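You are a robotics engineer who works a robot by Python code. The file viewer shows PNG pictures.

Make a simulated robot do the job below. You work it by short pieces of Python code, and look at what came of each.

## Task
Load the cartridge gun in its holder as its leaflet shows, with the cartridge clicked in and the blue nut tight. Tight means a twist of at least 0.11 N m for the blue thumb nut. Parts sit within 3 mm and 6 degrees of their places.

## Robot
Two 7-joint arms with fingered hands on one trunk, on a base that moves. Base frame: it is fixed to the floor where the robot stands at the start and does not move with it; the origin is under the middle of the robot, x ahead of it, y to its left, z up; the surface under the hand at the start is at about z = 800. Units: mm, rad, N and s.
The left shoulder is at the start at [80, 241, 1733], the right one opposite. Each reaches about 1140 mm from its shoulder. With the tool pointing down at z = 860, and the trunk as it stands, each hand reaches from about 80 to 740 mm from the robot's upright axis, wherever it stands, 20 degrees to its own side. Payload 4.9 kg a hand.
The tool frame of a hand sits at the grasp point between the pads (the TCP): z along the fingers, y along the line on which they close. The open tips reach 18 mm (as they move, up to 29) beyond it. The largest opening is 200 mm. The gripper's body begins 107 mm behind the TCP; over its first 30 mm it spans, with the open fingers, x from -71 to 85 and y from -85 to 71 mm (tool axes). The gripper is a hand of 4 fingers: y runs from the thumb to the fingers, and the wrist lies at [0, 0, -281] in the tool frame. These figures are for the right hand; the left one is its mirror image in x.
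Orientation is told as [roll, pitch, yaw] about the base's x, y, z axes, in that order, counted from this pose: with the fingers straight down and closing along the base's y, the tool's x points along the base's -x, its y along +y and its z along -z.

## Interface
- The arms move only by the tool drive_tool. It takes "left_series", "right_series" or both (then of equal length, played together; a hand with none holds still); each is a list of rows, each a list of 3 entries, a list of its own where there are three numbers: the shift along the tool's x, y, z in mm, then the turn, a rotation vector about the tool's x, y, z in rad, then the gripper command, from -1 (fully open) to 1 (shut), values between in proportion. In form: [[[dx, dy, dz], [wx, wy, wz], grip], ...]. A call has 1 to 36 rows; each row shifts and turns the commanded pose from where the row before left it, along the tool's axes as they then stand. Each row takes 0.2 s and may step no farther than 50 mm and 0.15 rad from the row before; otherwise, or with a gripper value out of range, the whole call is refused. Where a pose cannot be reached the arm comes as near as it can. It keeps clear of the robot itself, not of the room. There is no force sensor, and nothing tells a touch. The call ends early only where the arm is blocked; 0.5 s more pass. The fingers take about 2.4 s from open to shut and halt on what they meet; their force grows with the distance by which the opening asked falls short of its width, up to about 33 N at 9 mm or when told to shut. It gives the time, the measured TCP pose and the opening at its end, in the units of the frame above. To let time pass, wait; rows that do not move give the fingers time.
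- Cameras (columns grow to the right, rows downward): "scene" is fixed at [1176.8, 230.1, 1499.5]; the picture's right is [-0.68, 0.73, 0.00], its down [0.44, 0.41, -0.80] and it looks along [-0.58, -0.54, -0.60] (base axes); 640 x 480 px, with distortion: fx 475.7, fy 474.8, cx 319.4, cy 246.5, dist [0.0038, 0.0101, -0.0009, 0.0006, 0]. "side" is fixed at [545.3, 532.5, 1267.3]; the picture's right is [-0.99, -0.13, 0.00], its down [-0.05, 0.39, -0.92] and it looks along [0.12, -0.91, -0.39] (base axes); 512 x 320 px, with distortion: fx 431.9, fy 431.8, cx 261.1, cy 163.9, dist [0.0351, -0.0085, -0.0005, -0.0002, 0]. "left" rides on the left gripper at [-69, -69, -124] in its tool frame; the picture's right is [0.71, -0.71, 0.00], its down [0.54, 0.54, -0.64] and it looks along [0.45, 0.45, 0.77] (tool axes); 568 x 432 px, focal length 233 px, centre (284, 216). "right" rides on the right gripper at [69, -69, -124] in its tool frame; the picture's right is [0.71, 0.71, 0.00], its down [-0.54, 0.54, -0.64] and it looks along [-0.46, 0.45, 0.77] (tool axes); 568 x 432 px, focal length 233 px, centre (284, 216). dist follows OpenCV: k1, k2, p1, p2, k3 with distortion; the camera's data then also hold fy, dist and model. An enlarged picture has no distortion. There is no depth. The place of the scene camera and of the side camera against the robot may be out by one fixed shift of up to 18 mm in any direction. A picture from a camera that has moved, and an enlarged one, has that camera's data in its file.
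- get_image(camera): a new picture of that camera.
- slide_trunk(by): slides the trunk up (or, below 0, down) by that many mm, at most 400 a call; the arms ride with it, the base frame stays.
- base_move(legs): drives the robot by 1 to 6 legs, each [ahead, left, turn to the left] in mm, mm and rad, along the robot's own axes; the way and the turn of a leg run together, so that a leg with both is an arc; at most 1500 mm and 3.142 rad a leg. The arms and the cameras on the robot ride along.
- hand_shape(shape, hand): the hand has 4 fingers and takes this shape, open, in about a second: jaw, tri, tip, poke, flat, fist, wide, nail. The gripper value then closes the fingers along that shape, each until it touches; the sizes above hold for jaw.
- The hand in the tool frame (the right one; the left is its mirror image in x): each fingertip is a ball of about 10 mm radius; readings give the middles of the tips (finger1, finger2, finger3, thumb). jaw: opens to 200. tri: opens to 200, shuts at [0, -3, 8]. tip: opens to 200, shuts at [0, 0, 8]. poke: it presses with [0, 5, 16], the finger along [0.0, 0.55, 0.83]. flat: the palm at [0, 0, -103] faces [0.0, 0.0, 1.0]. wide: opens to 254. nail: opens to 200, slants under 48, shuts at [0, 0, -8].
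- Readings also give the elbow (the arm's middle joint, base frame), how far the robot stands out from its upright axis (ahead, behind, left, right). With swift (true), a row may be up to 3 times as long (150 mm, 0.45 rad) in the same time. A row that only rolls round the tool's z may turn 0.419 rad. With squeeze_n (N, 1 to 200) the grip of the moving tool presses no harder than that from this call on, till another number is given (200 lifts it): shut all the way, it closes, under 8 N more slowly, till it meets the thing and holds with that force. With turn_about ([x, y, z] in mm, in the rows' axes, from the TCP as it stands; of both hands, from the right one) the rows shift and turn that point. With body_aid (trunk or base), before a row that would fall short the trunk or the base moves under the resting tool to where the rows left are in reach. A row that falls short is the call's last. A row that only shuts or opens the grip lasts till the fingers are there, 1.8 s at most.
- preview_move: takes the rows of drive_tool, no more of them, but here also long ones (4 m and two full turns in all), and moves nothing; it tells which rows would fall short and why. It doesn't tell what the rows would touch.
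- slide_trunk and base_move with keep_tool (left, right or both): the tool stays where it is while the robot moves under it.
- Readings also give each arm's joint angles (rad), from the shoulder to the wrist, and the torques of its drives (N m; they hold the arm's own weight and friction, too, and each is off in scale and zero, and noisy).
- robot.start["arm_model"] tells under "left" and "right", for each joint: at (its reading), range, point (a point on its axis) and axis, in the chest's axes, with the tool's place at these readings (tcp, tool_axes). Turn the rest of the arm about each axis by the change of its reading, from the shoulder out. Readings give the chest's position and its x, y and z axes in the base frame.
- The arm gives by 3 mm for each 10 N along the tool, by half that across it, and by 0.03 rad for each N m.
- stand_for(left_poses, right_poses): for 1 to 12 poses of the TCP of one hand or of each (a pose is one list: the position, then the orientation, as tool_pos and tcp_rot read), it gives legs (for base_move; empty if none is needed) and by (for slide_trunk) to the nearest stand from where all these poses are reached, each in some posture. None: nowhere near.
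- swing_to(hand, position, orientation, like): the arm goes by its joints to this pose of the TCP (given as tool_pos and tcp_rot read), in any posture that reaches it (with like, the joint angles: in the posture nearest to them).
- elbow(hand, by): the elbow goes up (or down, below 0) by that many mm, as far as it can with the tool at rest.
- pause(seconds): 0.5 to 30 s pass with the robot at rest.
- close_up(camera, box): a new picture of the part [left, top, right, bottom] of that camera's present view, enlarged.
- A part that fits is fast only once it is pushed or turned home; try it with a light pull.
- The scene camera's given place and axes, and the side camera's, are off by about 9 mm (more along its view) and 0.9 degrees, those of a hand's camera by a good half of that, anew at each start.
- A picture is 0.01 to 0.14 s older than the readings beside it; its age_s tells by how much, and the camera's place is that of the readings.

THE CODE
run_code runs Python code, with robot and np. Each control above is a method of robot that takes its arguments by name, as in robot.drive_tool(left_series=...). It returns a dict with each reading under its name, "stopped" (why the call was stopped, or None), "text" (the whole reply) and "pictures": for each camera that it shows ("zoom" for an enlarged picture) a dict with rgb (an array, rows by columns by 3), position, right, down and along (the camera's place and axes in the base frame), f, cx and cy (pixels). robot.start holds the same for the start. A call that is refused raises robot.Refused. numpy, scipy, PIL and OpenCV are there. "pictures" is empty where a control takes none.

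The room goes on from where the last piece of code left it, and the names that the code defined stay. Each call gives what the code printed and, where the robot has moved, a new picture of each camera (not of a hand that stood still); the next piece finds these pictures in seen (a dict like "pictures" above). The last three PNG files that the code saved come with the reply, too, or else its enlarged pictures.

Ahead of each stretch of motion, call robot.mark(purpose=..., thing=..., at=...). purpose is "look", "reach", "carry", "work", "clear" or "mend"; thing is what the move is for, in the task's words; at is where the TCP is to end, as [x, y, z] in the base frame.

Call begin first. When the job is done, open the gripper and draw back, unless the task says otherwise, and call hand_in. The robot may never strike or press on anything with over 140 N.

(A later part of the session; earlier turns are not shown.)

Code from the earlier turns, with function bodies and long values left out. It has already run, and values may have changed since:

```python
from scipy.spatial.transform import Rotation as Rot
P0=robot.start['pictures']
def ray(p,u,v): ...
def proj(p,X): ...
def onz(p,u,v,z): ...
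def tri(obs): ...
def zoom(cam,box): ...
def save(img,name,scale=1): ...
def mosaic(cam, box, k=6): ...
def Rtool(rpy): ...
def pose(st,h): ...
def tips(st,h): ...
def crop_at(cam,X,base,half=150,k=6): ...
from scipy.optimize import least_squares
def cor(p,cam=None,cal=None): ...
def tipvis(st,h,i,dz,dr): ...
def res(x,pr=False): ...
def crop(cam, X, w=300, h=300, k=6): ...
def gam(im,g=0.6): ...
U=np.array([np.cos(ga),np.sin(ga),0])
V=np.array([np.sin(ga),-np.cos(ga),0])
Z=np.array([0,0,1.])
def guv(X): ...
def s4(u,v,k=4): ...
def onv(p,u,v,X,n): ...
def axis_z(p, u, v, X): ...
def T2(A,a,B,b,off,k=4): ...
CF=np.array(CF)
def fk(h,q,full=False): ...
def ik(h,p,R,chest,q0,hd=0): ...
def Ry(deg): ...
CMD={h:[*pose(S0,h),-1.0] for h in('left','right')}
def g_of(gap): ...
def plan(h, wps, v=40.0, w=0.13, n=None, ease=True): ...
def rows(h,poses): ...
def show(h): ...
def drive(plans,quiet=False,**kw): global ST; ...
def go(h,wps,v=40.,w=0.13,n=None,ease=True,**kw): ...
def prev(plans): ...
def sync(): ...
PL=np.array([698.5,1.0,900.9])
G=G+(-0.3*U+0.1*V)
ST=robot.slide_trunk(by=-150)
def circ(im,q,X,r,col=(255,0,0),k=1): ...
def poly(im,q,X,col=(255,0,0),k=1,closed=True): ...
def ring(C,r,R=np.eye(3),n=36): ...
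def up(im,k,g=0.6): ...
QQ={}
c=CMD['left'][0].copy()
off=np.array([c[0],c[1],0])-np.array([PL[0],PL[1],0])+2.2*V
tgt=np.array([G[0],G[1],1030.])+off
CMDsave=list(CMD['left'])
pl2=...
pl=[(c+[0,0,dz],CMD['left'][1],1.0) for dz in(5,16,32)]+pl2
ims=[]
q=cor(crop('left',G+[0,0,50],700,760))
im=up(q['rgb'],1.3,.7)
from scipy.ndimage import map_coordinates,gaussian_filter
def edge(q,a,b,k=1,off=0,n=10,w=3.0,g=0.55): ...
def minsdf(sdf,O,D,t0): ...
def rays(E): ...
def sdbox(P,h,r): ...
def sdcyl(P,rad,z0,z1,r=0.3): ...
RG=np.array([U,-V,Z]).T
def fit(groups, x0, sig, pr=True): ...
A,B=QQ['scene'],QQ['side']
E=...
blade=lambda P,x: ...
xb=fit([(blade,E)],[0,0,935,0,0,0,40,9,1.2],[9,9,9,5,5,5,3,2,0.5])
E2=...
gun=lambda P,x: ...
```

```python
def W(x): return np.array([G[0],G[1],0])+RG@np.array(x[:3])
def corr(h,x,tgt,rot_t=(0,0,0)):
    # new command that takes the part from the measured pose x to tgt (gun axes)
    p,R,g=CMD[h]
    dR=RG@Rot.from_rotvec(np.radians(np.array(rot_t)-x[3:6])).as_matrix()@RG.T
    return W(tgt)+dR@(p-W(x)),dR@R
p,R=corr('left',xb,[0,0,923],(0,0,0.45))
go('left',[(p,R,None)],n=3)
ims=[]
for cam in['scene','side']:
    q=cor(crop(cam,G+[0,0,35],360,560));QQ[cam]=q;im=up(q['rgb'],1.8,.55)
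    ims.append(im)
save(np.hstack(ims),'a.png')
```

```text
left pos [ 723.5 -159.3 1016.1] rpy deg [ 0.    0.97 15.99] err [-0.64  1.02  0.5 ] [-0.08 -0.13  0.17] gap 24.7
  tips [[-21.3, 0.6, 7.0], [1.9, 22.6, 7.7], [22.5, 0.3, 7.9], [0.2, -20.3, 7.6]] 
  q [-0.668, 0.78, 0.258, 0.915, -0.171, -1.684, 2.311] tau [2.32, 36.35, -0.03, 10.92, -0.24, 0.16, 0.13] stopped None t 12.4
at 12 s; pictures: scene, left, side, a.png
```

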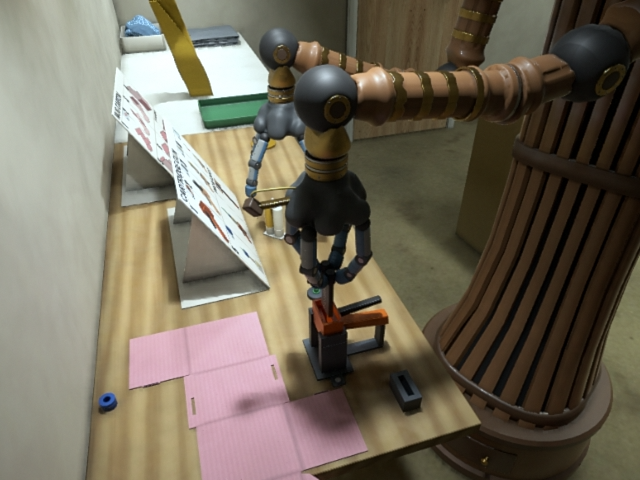

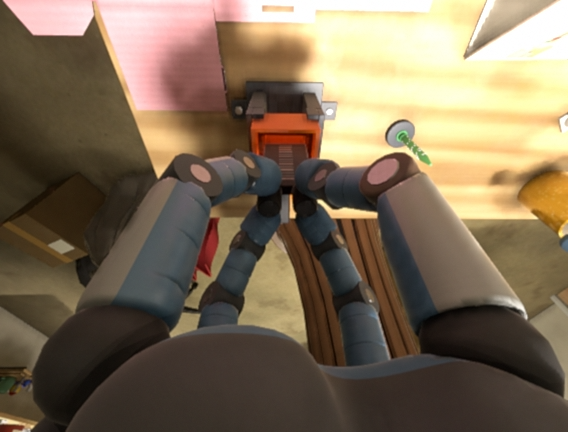

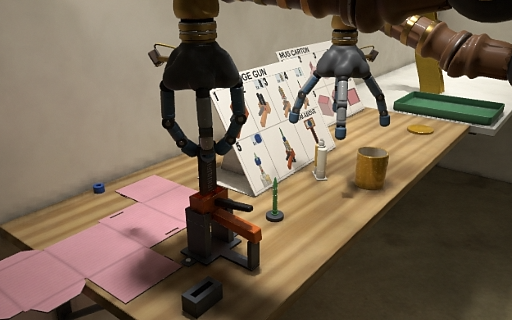

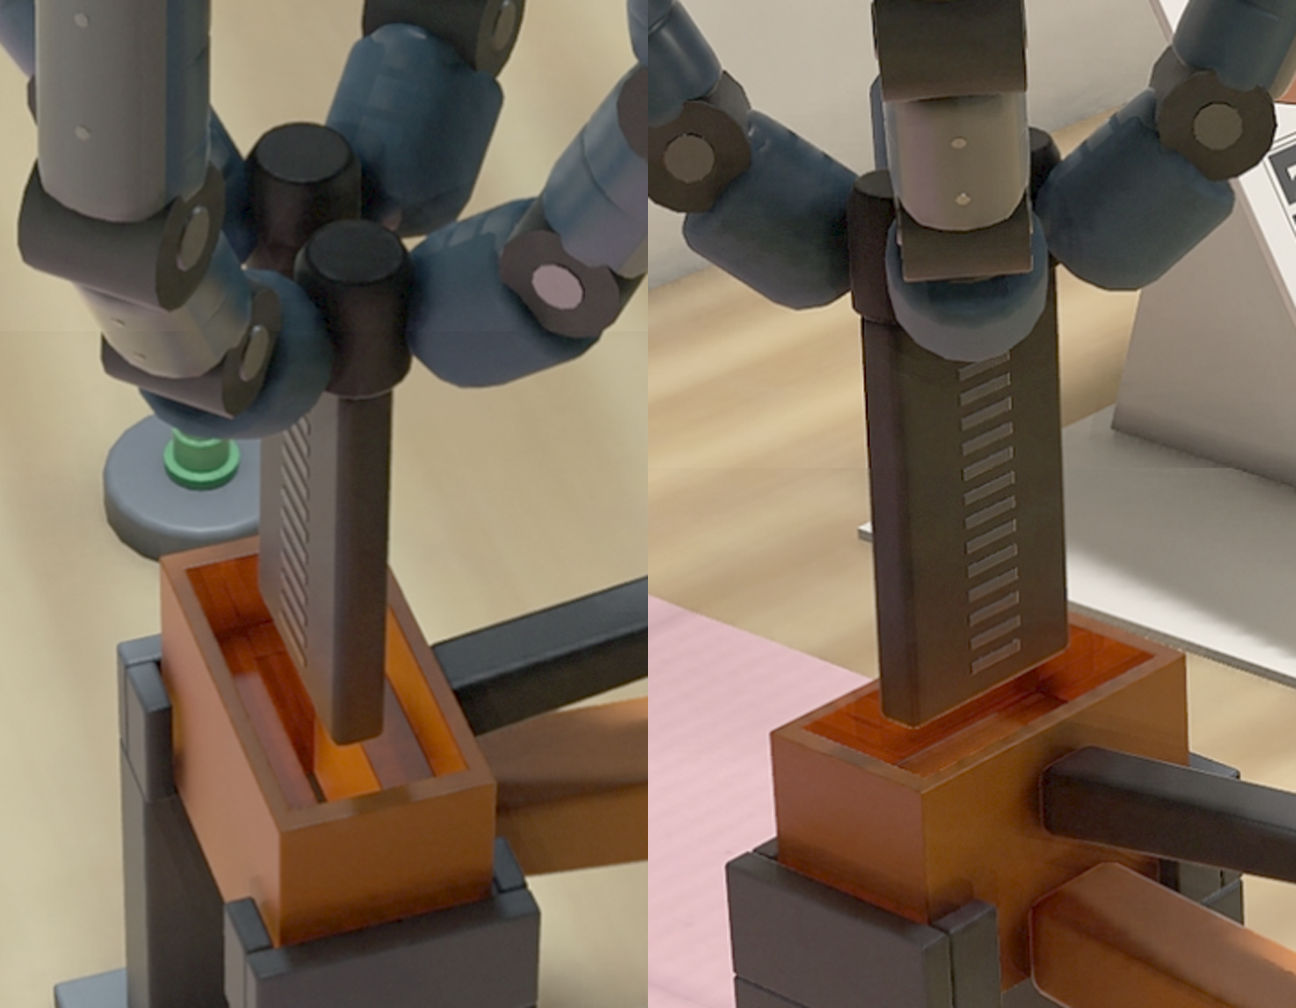

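```python
A,B=QQ['scene'],QQ['side']
E=edge(A,(260,450),(259,575),1.8)+edge(A,(391,405),(383,725),1.8)+edge(A,(264,605),(327,730),1.8)+edge(A,(343,745),(370,741),1.8,n=4)
E+=edge(B,(862,335),(883,705),1.8,648)+edge(B,(1057,300),(1069,635),1.8,648)+edge(B,(925,723),(1055,655),1.8,648)+edge(B,(889,720),(908,728),1.8,648,n=3)
xb=fit([(blade,E)],[0,0,923,0,0,0,38.9,8.9,1.4],[9,9,9,5,5,5,.3,.3,0.3])
E2=edge(A,(172,553),(250,537),1.8)+edge(A,(400,590),(430,646),1.8,n=5)+edge(A,(160,570),(161,628),1.8,n=5)+edge(A,(495,790),(495,830),1.8,n=5)
E2+=edge(B,(782,727),(870,683),1.8,648)+edge(B,(1080,613),(1178,650),1.8,648)+edge(B,(771,742),(775,835),1.8,648,n=5)+edge(B,(1186,662),(1189,750),1.8,648,n=5)
xg=fit([(gun,E2)],[0,0,920.4,0,0,0,65.3,35.6],[9,9,9,.1,.1,5,.3,.3])
```

```text
fit [  0.3   -0.81 921.54  -0.53   0.3    0.71  38.57   9.05   1.34] rms mm 0.132 sd [0.1  0.05 0.1  0.09 0.15 0.13 0.22 0.15 0.27]
fit [  0.08  -0.08 920.45  -0.1    0.05   0.57  66.11  35.54] rms mm 0.1785 sd [0.08 0.05 0.07 0.15 0.11 0.12 0.15 0.11]
at 12 s; pictures: none, as the robot has not moved
```

```python
print(axis_z(B,*s4(1113-648,290,1.8),tips(ST,'left')[2]),axis_z(B,*s4(812-648,309,1.8),tips(ST,'left')[0]))
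p,R=corr('left',xb,[0.1,-0.15,912],(-0.15,0.15,0.6))
zend=CMD['left'][0][2]-68.5
robot.mark(purpose='carry',thing='plunger',at=[float(p[0]),float(p[1]),float(zend)])
c=CMD['left'][0]
pl=[(np.r_[(c[:2]+p[:2])/2,c[2]-4],R,1.0),(p,R,1.0)]+[(np.r_[p[:2],z],R,1.0) for z in(p[2]-5,p[2]-10,p[2]-17,p[2]-28,p[2]-40,p[2]-50,zend+3,zend)]
drive({'left':pl})
ims=[]
for cam in['scene','side']:
    q=cor(crop(cam,G+[0,0,-15],360,520));QQ[cam]=q;im=up(q['rgb'],1.8,.55)
    ims.append(im)
save(np.hstack(ims),'a.png')
```

```text
[  2.85 992.2 ] [ -3.12 991.71]
left pos [ 724.6 -160.1  946.5] rpy deg [ 0.63  1.2  15.99] err [ 0.72  0.59 -0.6 ] [0.14 0.01 0.27] gap 24.3
  tips [[-21.3, 0.6, 7.0], [1.9, 22.6, 7.7], [22.5, 0.3, 7.9], [0.2, -20.3, 7.6]] 
  q [-0.644, 0.815, 0.257, 0.682, -0.18, -1.501, 2.328] tau [3.1, 36.31, 1.23, 11.27, -0.2, 0.0, 0.07] stopped None t 14.9
at 15 s; pictures: scene, left, side, a.png
```

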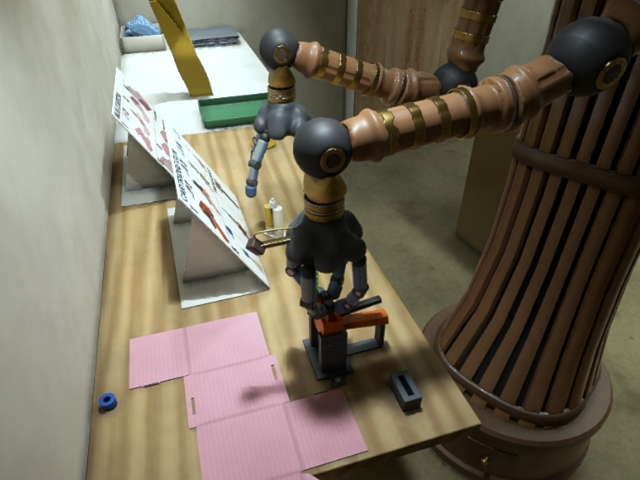

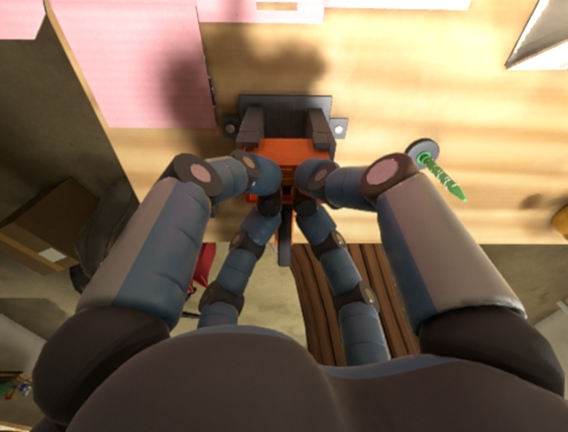

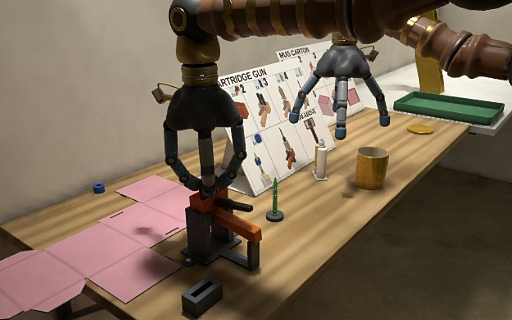

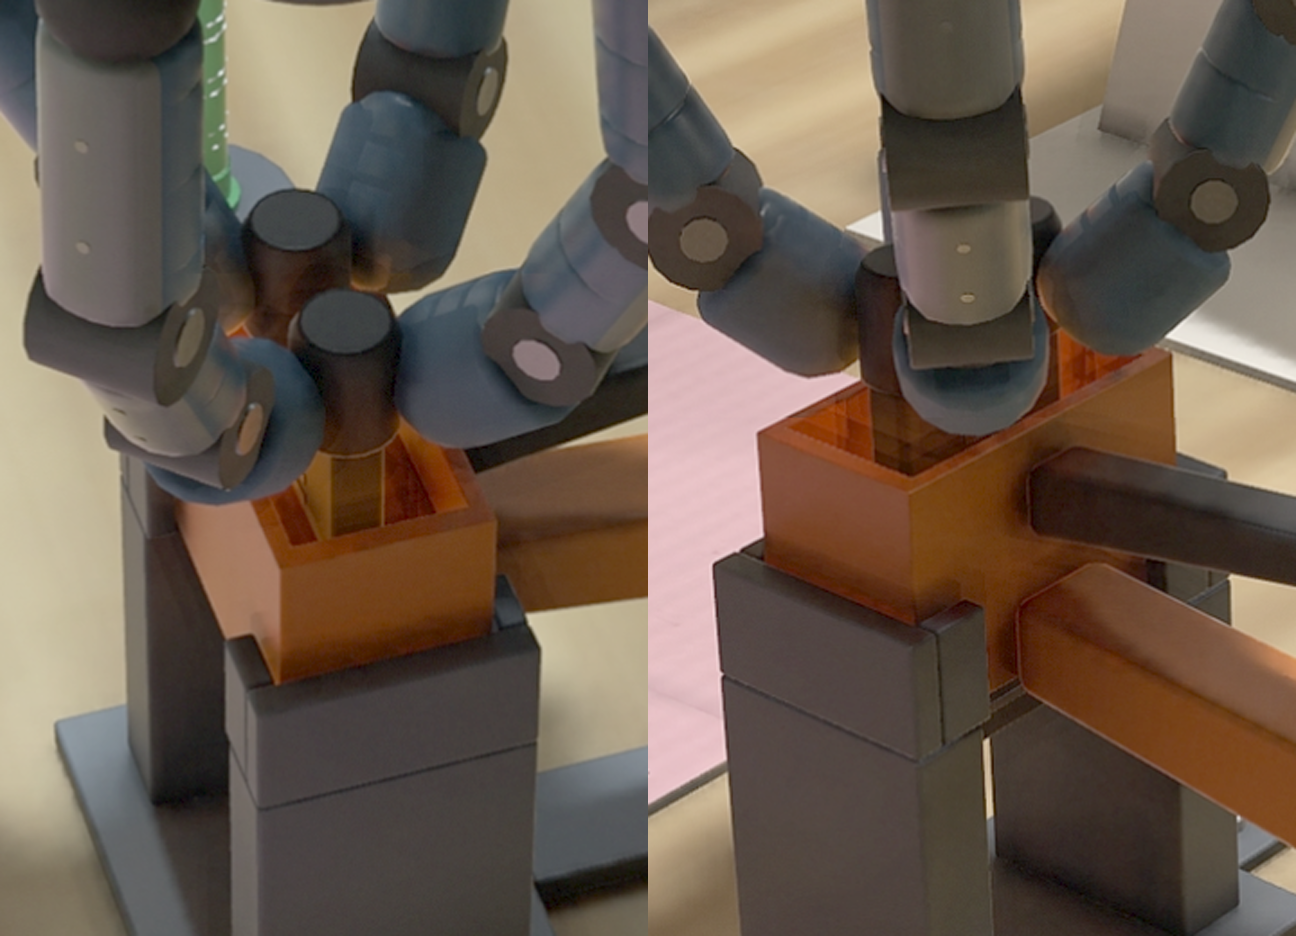

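```python
p,R,_=CMD['left']
drive({'left':[(p-[0,0,2.5],R,1.0),(p-[0,0,2.5],R,g_of(36))]})
ims=[]
for cam in['scene','side']:
    q=cor(crop(cam,G+[0,0,-25],360,520));QQ[cam]=q;im=up(q['rgb'],1.8,.55)
    for s in(-1,1): poly(im,q,ring(G+s*12.45*U+[0,0,6],7),k=1.8)
    ims.append(im)
save(np.hstack(ims),'a.png')
```

```text
left pos [ 724.3 -160.4  944.2] rpy deg [ 0.52  1.2  15.99] err [ 0.42  0.29 -0.4 ] [ 0.03 -0.02  0.27] gap 37.5
  tips [[-28.0, 0.2, 8.2], [0.7, 28.1, 8.0], [28.3, -0.2, 8.2], [0.0, -27.9, 7.6]] 
  q [-0.644, 0.813, 0.257, 0.677, -0.18, -1.494, 2.33] tau [3.6, 36.8, 0.99, 10.99, -0.26, -0.09, -0.07] stopped None t 17.1
at 17 s; pictures: scene, left, side, a.png
```

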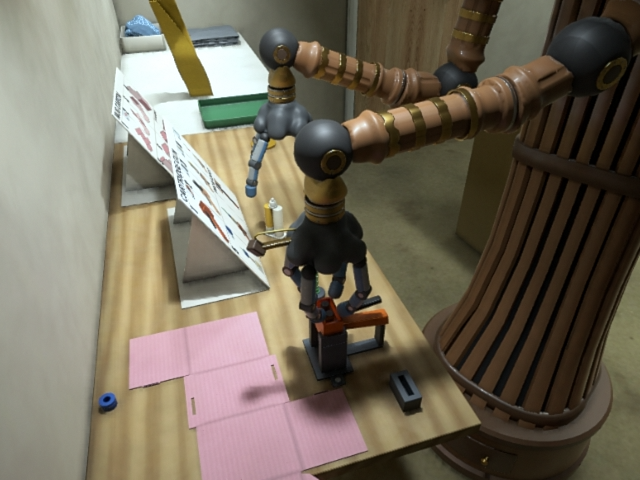

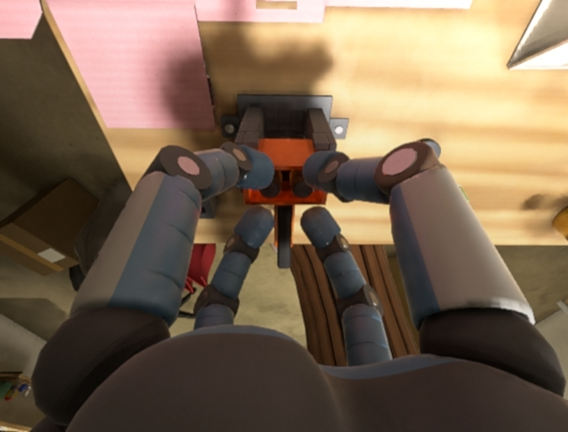

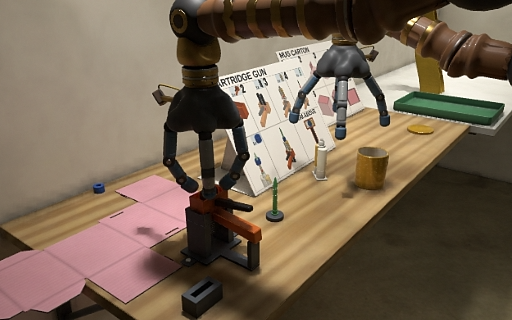

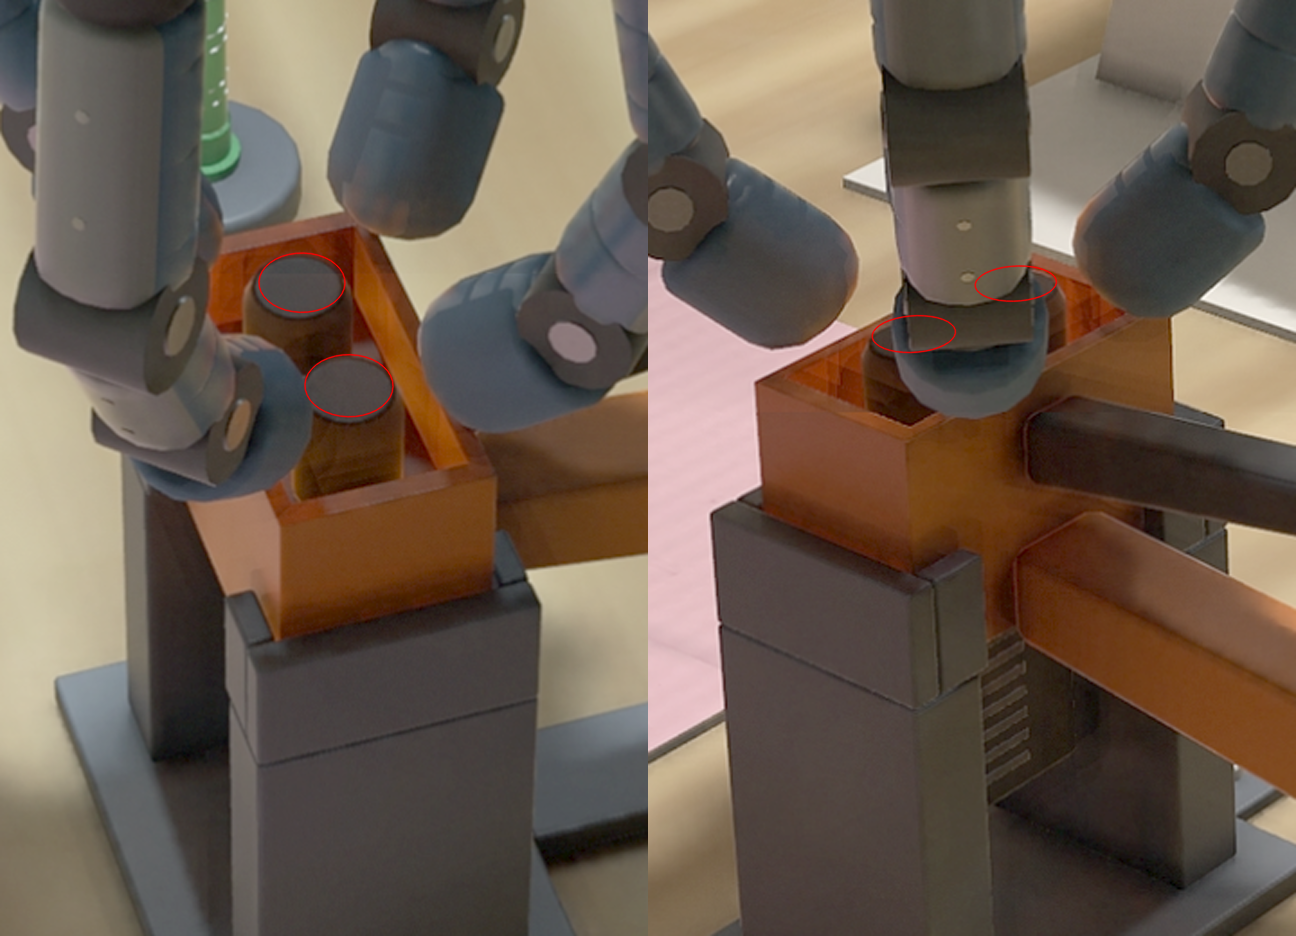

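```python
LC=cor(P0['left'],'left')
for nm,u,v in[('chair',248,290),('bag',208,195),('box',150,215),('cloth',268,190)]: print(nm,onz(LC,u,v,30))
CART=np.array([514.55,-524.75,800.])
c=CMD['left'][0]
plL=plan('left',[(c+[0,0,35],None,g_of(44)),(c+[-50,50,80],None,None),([450,130,1020],None,None),([200,400,960],Ry(45),None)],v=46)
N=len(plL)
plR=plan('right',[(CART+[-4,1,150],Ry(-27),g_of(90)),(CART+[0,0,116],Ry(-30.57),g_of(70))],n=N)
print(N);prev({'left':plL,'right':plR})
q=np.array(ST['left_joint angles']);ch=np.array(ST['chest position'])
for p,R,g in plL[::3]+[plL[-1]]:
    q,e=ik('left',p,R,ch,q);print(p,q,round(e,1),fk('left',q,True)[2][3]+ch)
```

```text
chair [-491.53 1683.41   30.  ]
bag [422.97 993.96  30.  ]
box [ 617.03 1438.94   30.  ]
cloth [168.81 679.53  30.  ]
22
every row is in reach
left fingertips at the last pose, as now bent (base frame): [[220.0, 421.0, 951.0], [180.0, 421.0, 951.0], [180.0, 382.0, 951.0], [220.0, 382.0, 951.0]]
right fingertips at the last pose, as now bent (base frame): [[420.0, -469.0, 908.0], [569.0, -431.0, 909.0], [607.0, -581.0, 909.0], [458.0, -620.0, 909.0]]
[ 723.88 -160.69  964.77] [-0.65  0.82  0.26  0.7  -0.18 -1.53  2.32] 0.0 [ 370.73   34.74 1311.35]
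[ 663.83 -100.33 1024.58] [-0.69  0.57  0.27  1.29 -0.14 -1.87  2.27] 0.0 [ 300.51   72.25 1231.88]
[ 581.98  -13.36 1023.69] [-1.05  0.39  0.75  1.69 -0.28 -1.99  2.07] 0.0 [ 204.05   84.12 1182.87]
[ 496.67   79.42 1021.59] [-1.65  0.42  1.57  2.   -0.47 -1.99  1.73] 0.0 [ 108.06   52.92 1178.1 ]
[ 413.23  169.63 1017.15] [-1.85  0.6   2.06  2.24 -0.57 -1.9   1.37] 0.0 [  51.41    0.67 1206.51]
[ 330.87  258.5  1001.6 ] [-1.85  0.7   2.4   2.38 -0.48 -1.81  1.19] 0.0 [  35.79  -22.54 1223.79]
[248.94 347.04 977.1 ] [-1.26  0.9   2.55  2.41 -0.46 -1.61  0.7 ] 0.0 [ 204.57  -64.59 1279.79]
[200. 400. 960.] [-0.64  1.03  2.55  2.38 -0.51 -1.45  0.26] 0.6 [ 387.56   40.17 1326.11]
[200. 400. 960.] [-0.64  1.03  2.55  2.38 -0.51 -1.45  0.25] 0.6 [ 388.54   40.84 1326.76]
at 17 s; pictures: scene, side
```

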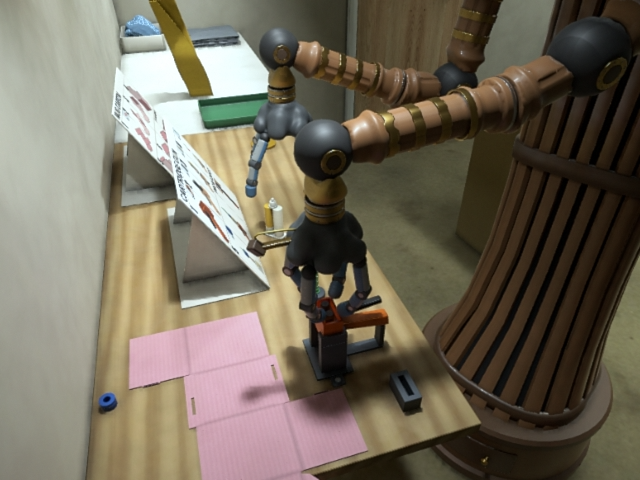

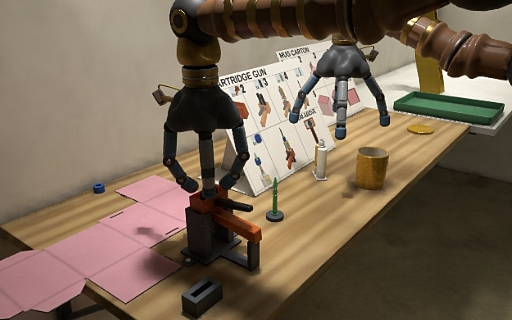

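```python
plL=plan('left',[(c+[0,0,30],None,g_of(44)),(c+[-45,45,58],Rtool([0,-0.05,0.28]),None),([520,80,975],Rtool([0,-0.3,0.28]),None),([320,350,860],Rtool([0,-0.45,0.28]),None)],v=46)
N=len(plL)
plR=plan('right',[(CART+[-4,1,150],Ry(-27),g_of(90)),(CART+[0,0,116],Ry(-30.57),g_of(70))],n=N)
print(N,plL[-1][1][:,2]);prev({'left':plL,'right':plR})
q=np.array(ST['left_joint angles'])
ok=True
for p,R,g in plL[::3]+[plL[-1]]:
    q,e=ik('left',p,R,ch,q);print(p,q,round(e,1),fk('left',q,True)[2][3]+ch);ok&=(e<1)and(q[5]>-1.97)
print(ok)
if ok:
    robot.mark(purpose='reach',thing='cartridge',at=[514.5,-524.8,916])
    drive({'left':plL,'right':plR})
    ims=[]
    for cam in['scene','side']:
        q=cor(crop(cam,CART+[0,0,90],440,420));QQ[cam]=q;im=up(q['rgb'],1.6,.6)
        for X in tips(ST,'right'): circ(im,q,X,10,k=1.6)
        ims.append(im)
    save(np.hstack(ims),'a.png')
    q=cor(crop('right',CART+[0,0,90],1000,860));QQ['right']=q;im=up(q['rgb'],1,.8)
    for X in tips(ST,'right'): circ(im,q,X,10)
    poly(im,q,ring(CART+[0,0,102],8));poly(im,q,np.vstack([CF,CF[0]+CF[2]-CF[1]]))
    save(im,'b.png')
```

```text
20 [ 0.42  0.12 -0.9 ]
every row is in reach
left fingertips at the last pose, as now bent (base frame): [[348.0, 359.0, 864.0], [316.0, 379.0, 852.0], [299.0, 345.0, 840.0], [331.0, 325.0, 852.0]]
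right fingertips at the last pose, as now bent (base frame): [[420.0, -469.0, 909.0], [569.0, -431.0, 909.0], [608.0, -581.0, 909.0], [458.0, -619.0, 909.0]]
[ 723.88 -160.69  964.42] [-0.65  0.82  0.26  0.7  -0.18 -1.53  2.33] 0.0 [ 370.81   34.75 1311.43]
[ 659.96  -94.66 1002.04] [-0.71  0.49  0.25  1.36 -0.17 -1.78  2.3 ] 0.0 [ 274.31   86.19 1210.8 ]
[585.34  -4.12 991.21] [-0.73  0.18  0.24  1.77 -0.19 -1.79  2.29] 0.0 [ 176.39  167.27 1152.8 ]
[513.58  88.28 973.22] [-0.72 -0.12  0.24  2.04 -0.18 -1.7   2.3 ] 0.0 [  78.59  255.26 1136.54]
[445.05 177.97 945.85] [-0.69 -0.41  0.25  2.18 -0.15 -1.51  2.31] 0.0 [ -20.47  336.78 1158.52]
[379.02 267.2  905.91] [-0.64 -0.68  0.27  2.2  -0.12 -1.23  2.33] 0.0 [-110.92  397.55 1210.7 ]
[326.19 341.15 865.24] [-0.62 -0.84  0.32  2.13 -0.07 -0.97  2.32] 0.0 [-162.14  429.04 1257.84]
[320. 350. 860.] [-0.62 -0.86  0.33  2.12 -0.06 -0.94  2.32] 0.0 [-166.38  432.16 1262.85]
True
left pos [320.4 354.  858.5] rpy deg [ -0.17 -25.78  16.1 ] err [ 0.4  4.  -1.5] [-0.15 -0.04 -0.02] gap 45.3
  tips [[-30.6, 0.0, 8.0], [0.3, 31.3, 9.0], [31.1, -0.5, 7.9], [1.1, -33.1, 8.2]] 
  q [-0.621, -0.864, 0.328, 2.122, -0.056, -0.937, 2.323] tau [3.4, -10.2, 6.71, 11.05, -0.76, 0.71, 0.06] stopped None t 22.4
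right pos [ 512.7 -524.5  916.2] rpy deg [  0.11  -0.11 -30.54] err [-1.85  0.25  0.2 ] [ 0.04 -0.16  0.03] gap 70.5
  tips [[44.2, 0.2, 8.3], [0.1, 43.7, 8.4], [-43.6, -0.8, 8.4], [-0.3, -45.0, 7.9]] 
  q [0.475, 0.143, 0.122, 1.655, -0.014, -1.794, -1.637] tau [0.92, 27.4, -1.12, 11.01, 0.09, 0.01, 0.04] stopped None t 22.4
at 22 s; pictures: scene, right, left, side, a.png, b.png
```

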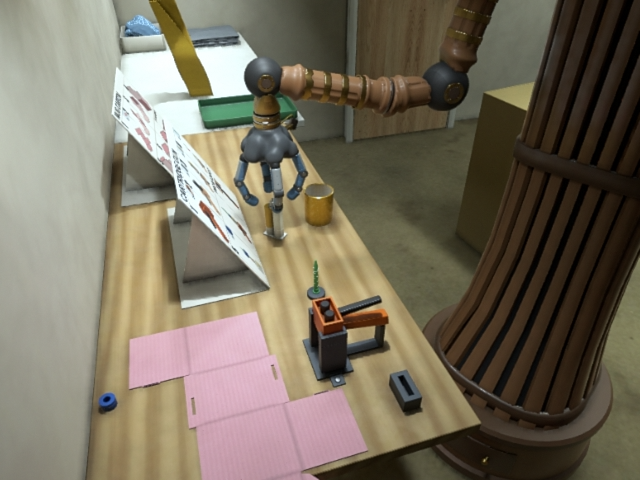

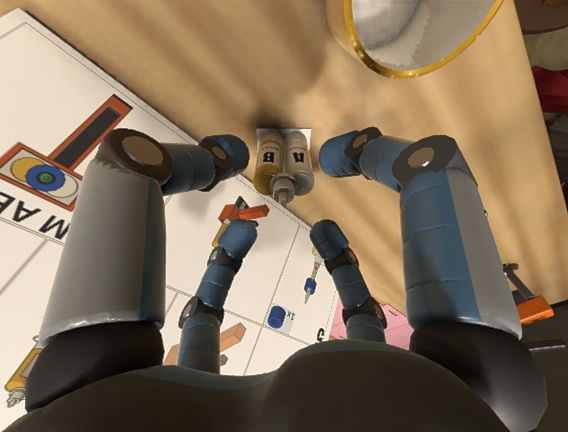

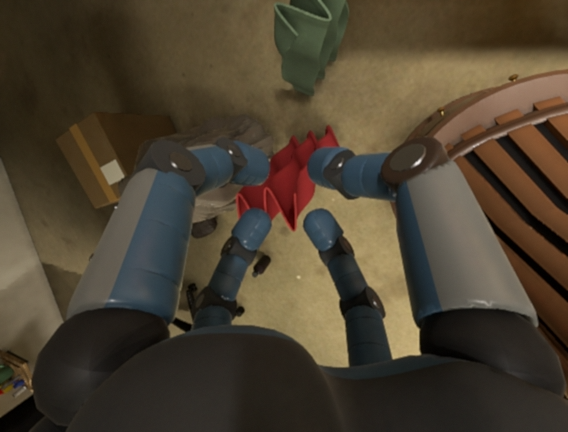

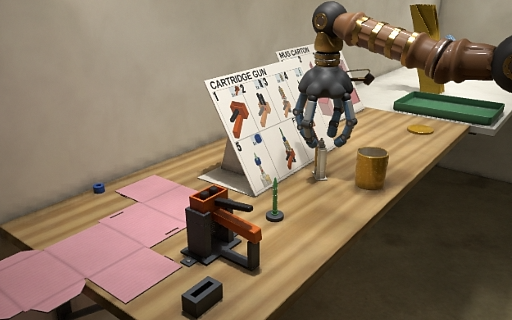

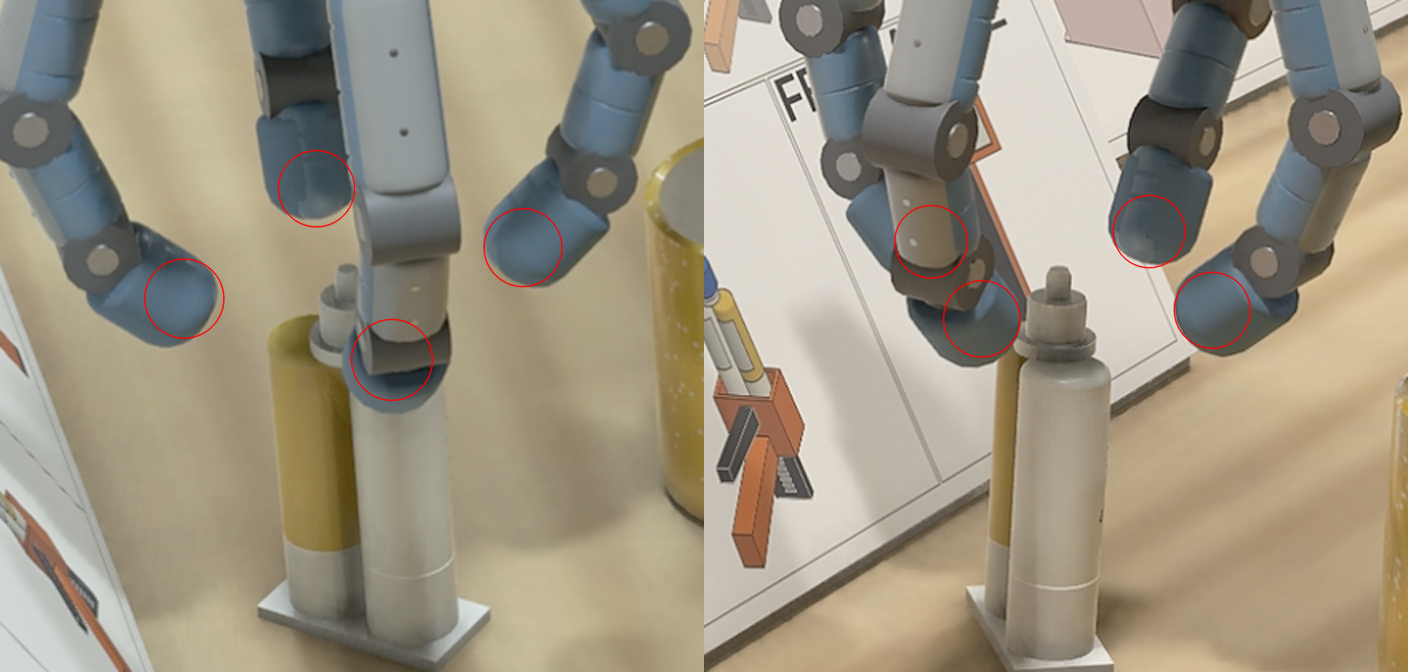

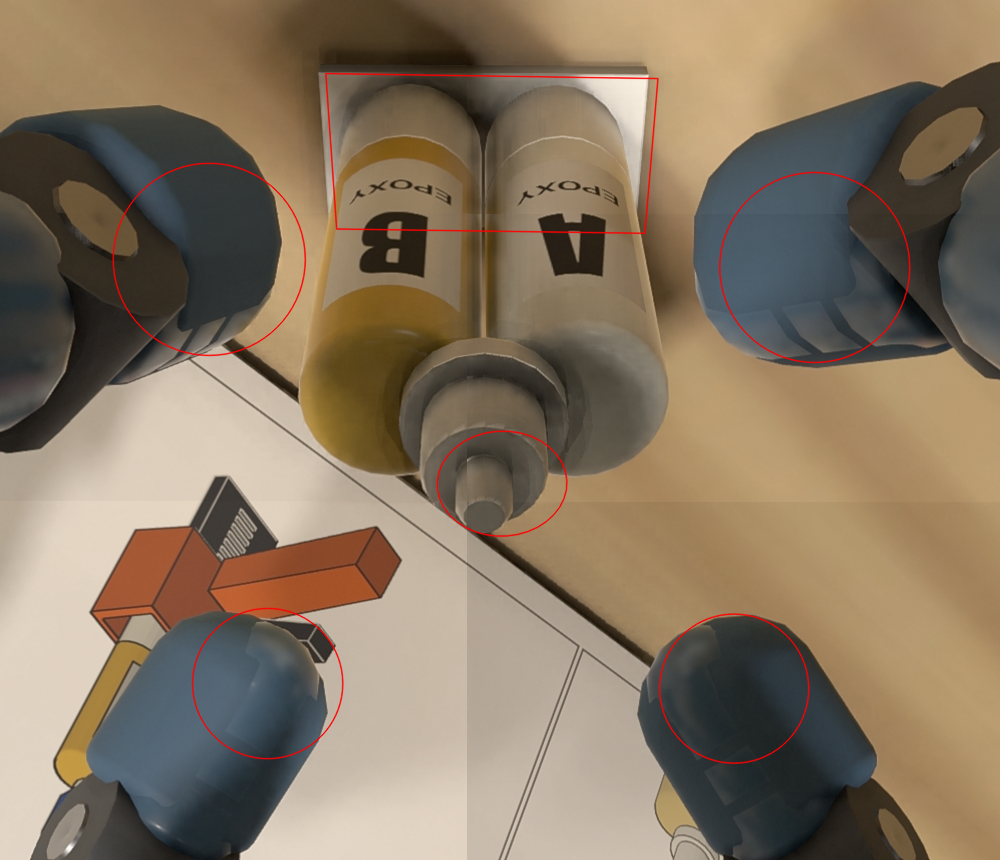

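```python
robot.mark(purpose='reach',thing='cartridge',at=[514.5,-524.8,876])
c=CMD['right'][0]
pl=plan('right',[([c[0]+1.2,c[1]-0.2,876],None,g_of(52))],n=4)
pl.append((pl[-1][0],pl[-1][1],1.0))
drive({'right':pl},squeeze_n=22)
ims=[]
for cam in['scene','side']:
    q=cor(crop(cam,CART+[0,0,55],380,380));QQ[cam]=q;im=up(q['rgb'],1.8,.6)
    poly(im,q,ring(CART+[0,0,102],8),k=1.8);poly(im,q,np.vstack([CF,CF[0]+CF[2]-CF[1]]),k=1.8)
    ims.append(im)
save(np.hstack(ims),'a.png')
```

```text
right pos [ 514.6 -525.   876.3] rpy deg [  0.11  -0.11 -30.54] err [-1.15 -0.05  0.3 ] [ 0.04 -0.16  0.03] gap 45.2
  tips [[25.0, -0.5, 4.6], [-1.2, 25.0, 4.8], [-22.9, 0.2, 3.9], [0.3, -28.0, 5.7]] 
  q [0.473, 0.14, 0.122, 1.564, -0.014, -1.7, -1.634] tau [0.48, 27.9, -1.39, 10.8, 0.0, -0.01, 0.03] stopped None t 24.9
at 25 s; pictures: scene, right, side, a.png
```

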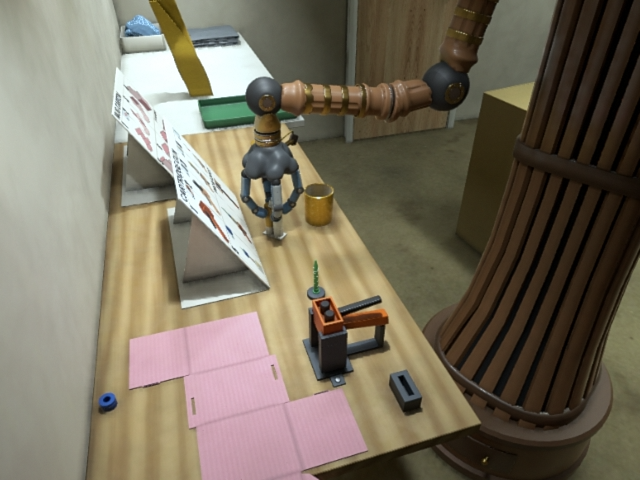

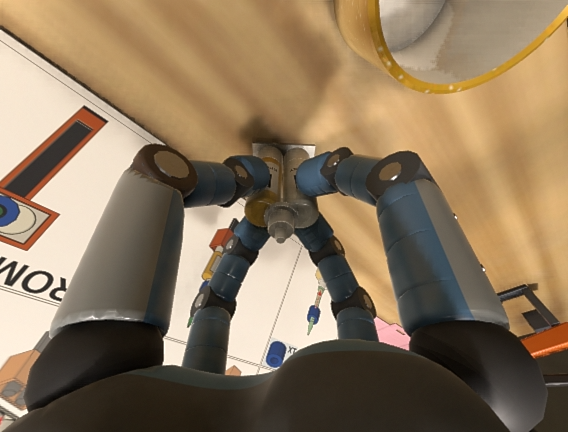

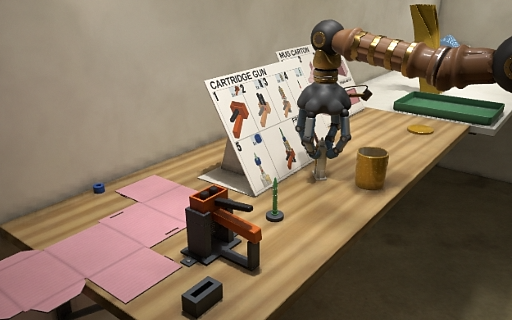

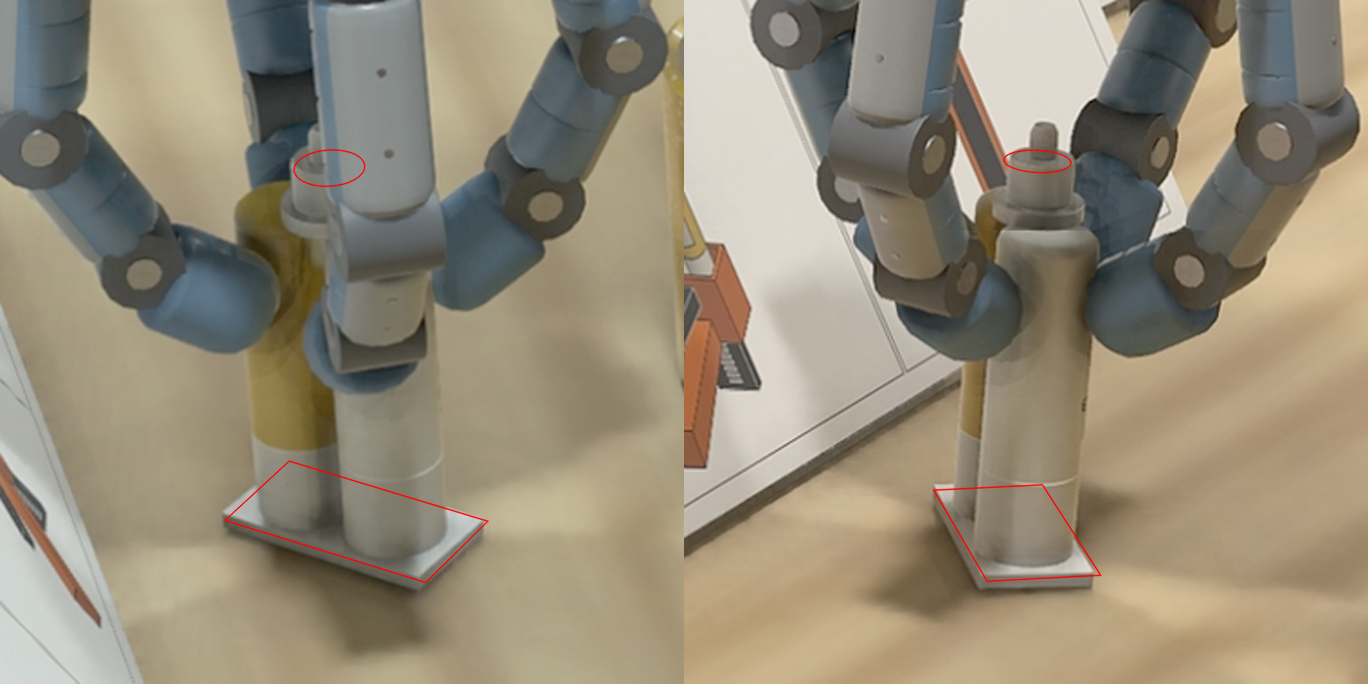

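```python
c=CMD['right'][0].copy()
tgt=np.array([G[0]+1.0,G[1],1008.])
robot.mark(purpose='carry',thing='cartridge',at=[float(x) for x in tgt])
Rg=Ry(-74.8)
pl=plan('right',[(c+[0,0,30],None,None),(c+[8,30,100],Ry(-35),None),(c+(tgt-c)*[.4,.4,0]+[0,0,146],Ry(-52),None),(tgt+[-16,-30,14],Rg,None),(tgt,None,None)],v=40)
print(np.array([p[0] for p in pl]))
drive({'right':pl})
def pics(X,w=360,h=560,k=1.8,g=.6,name='a.png'):
    ims=[]
    for cam in['scene','side']:
        q=cor(crop(cam,X,w,h));QQ[cam]=q;ims.append(up(q['rgb'],k,g))
    save(np.hstack(ims),name);return QQ['scene'],QQ['side']
A,B=pics(G+[0,0,45],360,600)
q=cor(crop('right',G+[0,0,35],700,760));QQ['right']=q;save(up(q['rgb'],1.3,.8),'b.png')
```

```text
[[ 515.75 -524.95  893.73]
 [ 516.51 -521.68  927.  ]
 [ 521.05 -504.04  964.82]
 [ 529.39 -482.26  986.5 ]
 [ 547.62 -453.03 1003.36]
 [ 571.3  -419.08 1015.87]
 [ 594.53 -384.69 1021.8 ]
 [ 614.35 -351.87 1022.  ]
 [ 634.12 -318.07 1022.  ]
 [ 653.78 -283.7  1022.  ]
 [ 673.11 -249.27 1022.  ]
 [ 691.91 -215.32 1022.  ]
 [ 708.19 -185.62 1021.94]
 [ 718.4  -166.52 1013.7 ]
 [ 723.38 -157.1  1008.  ]]
right pos [ 722.7 -158.9 1007.5] rpy deg [  0.06  -0.11 -74.89] err [-0.68 -1.8  -0.5 ] [-0.1  -0.09 -0.09] gap 45.1
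  tips [[24.7, 1.1, 4.1], [0.0, 23.9, 5.3], [-22.9, 0.2, 3.9], [0.3, -28.0, 5.7]] 
  q [-0.569, 0.546, 0.672, 1.412, -0.342, -1.838, -0.386] tau [1.13, 41.24, -5.03, 9.96, 0.28, -0.03, 0.03] stopped None t 30.4
at 30 s; pictures: scene, right, side, a.png, b.png
```

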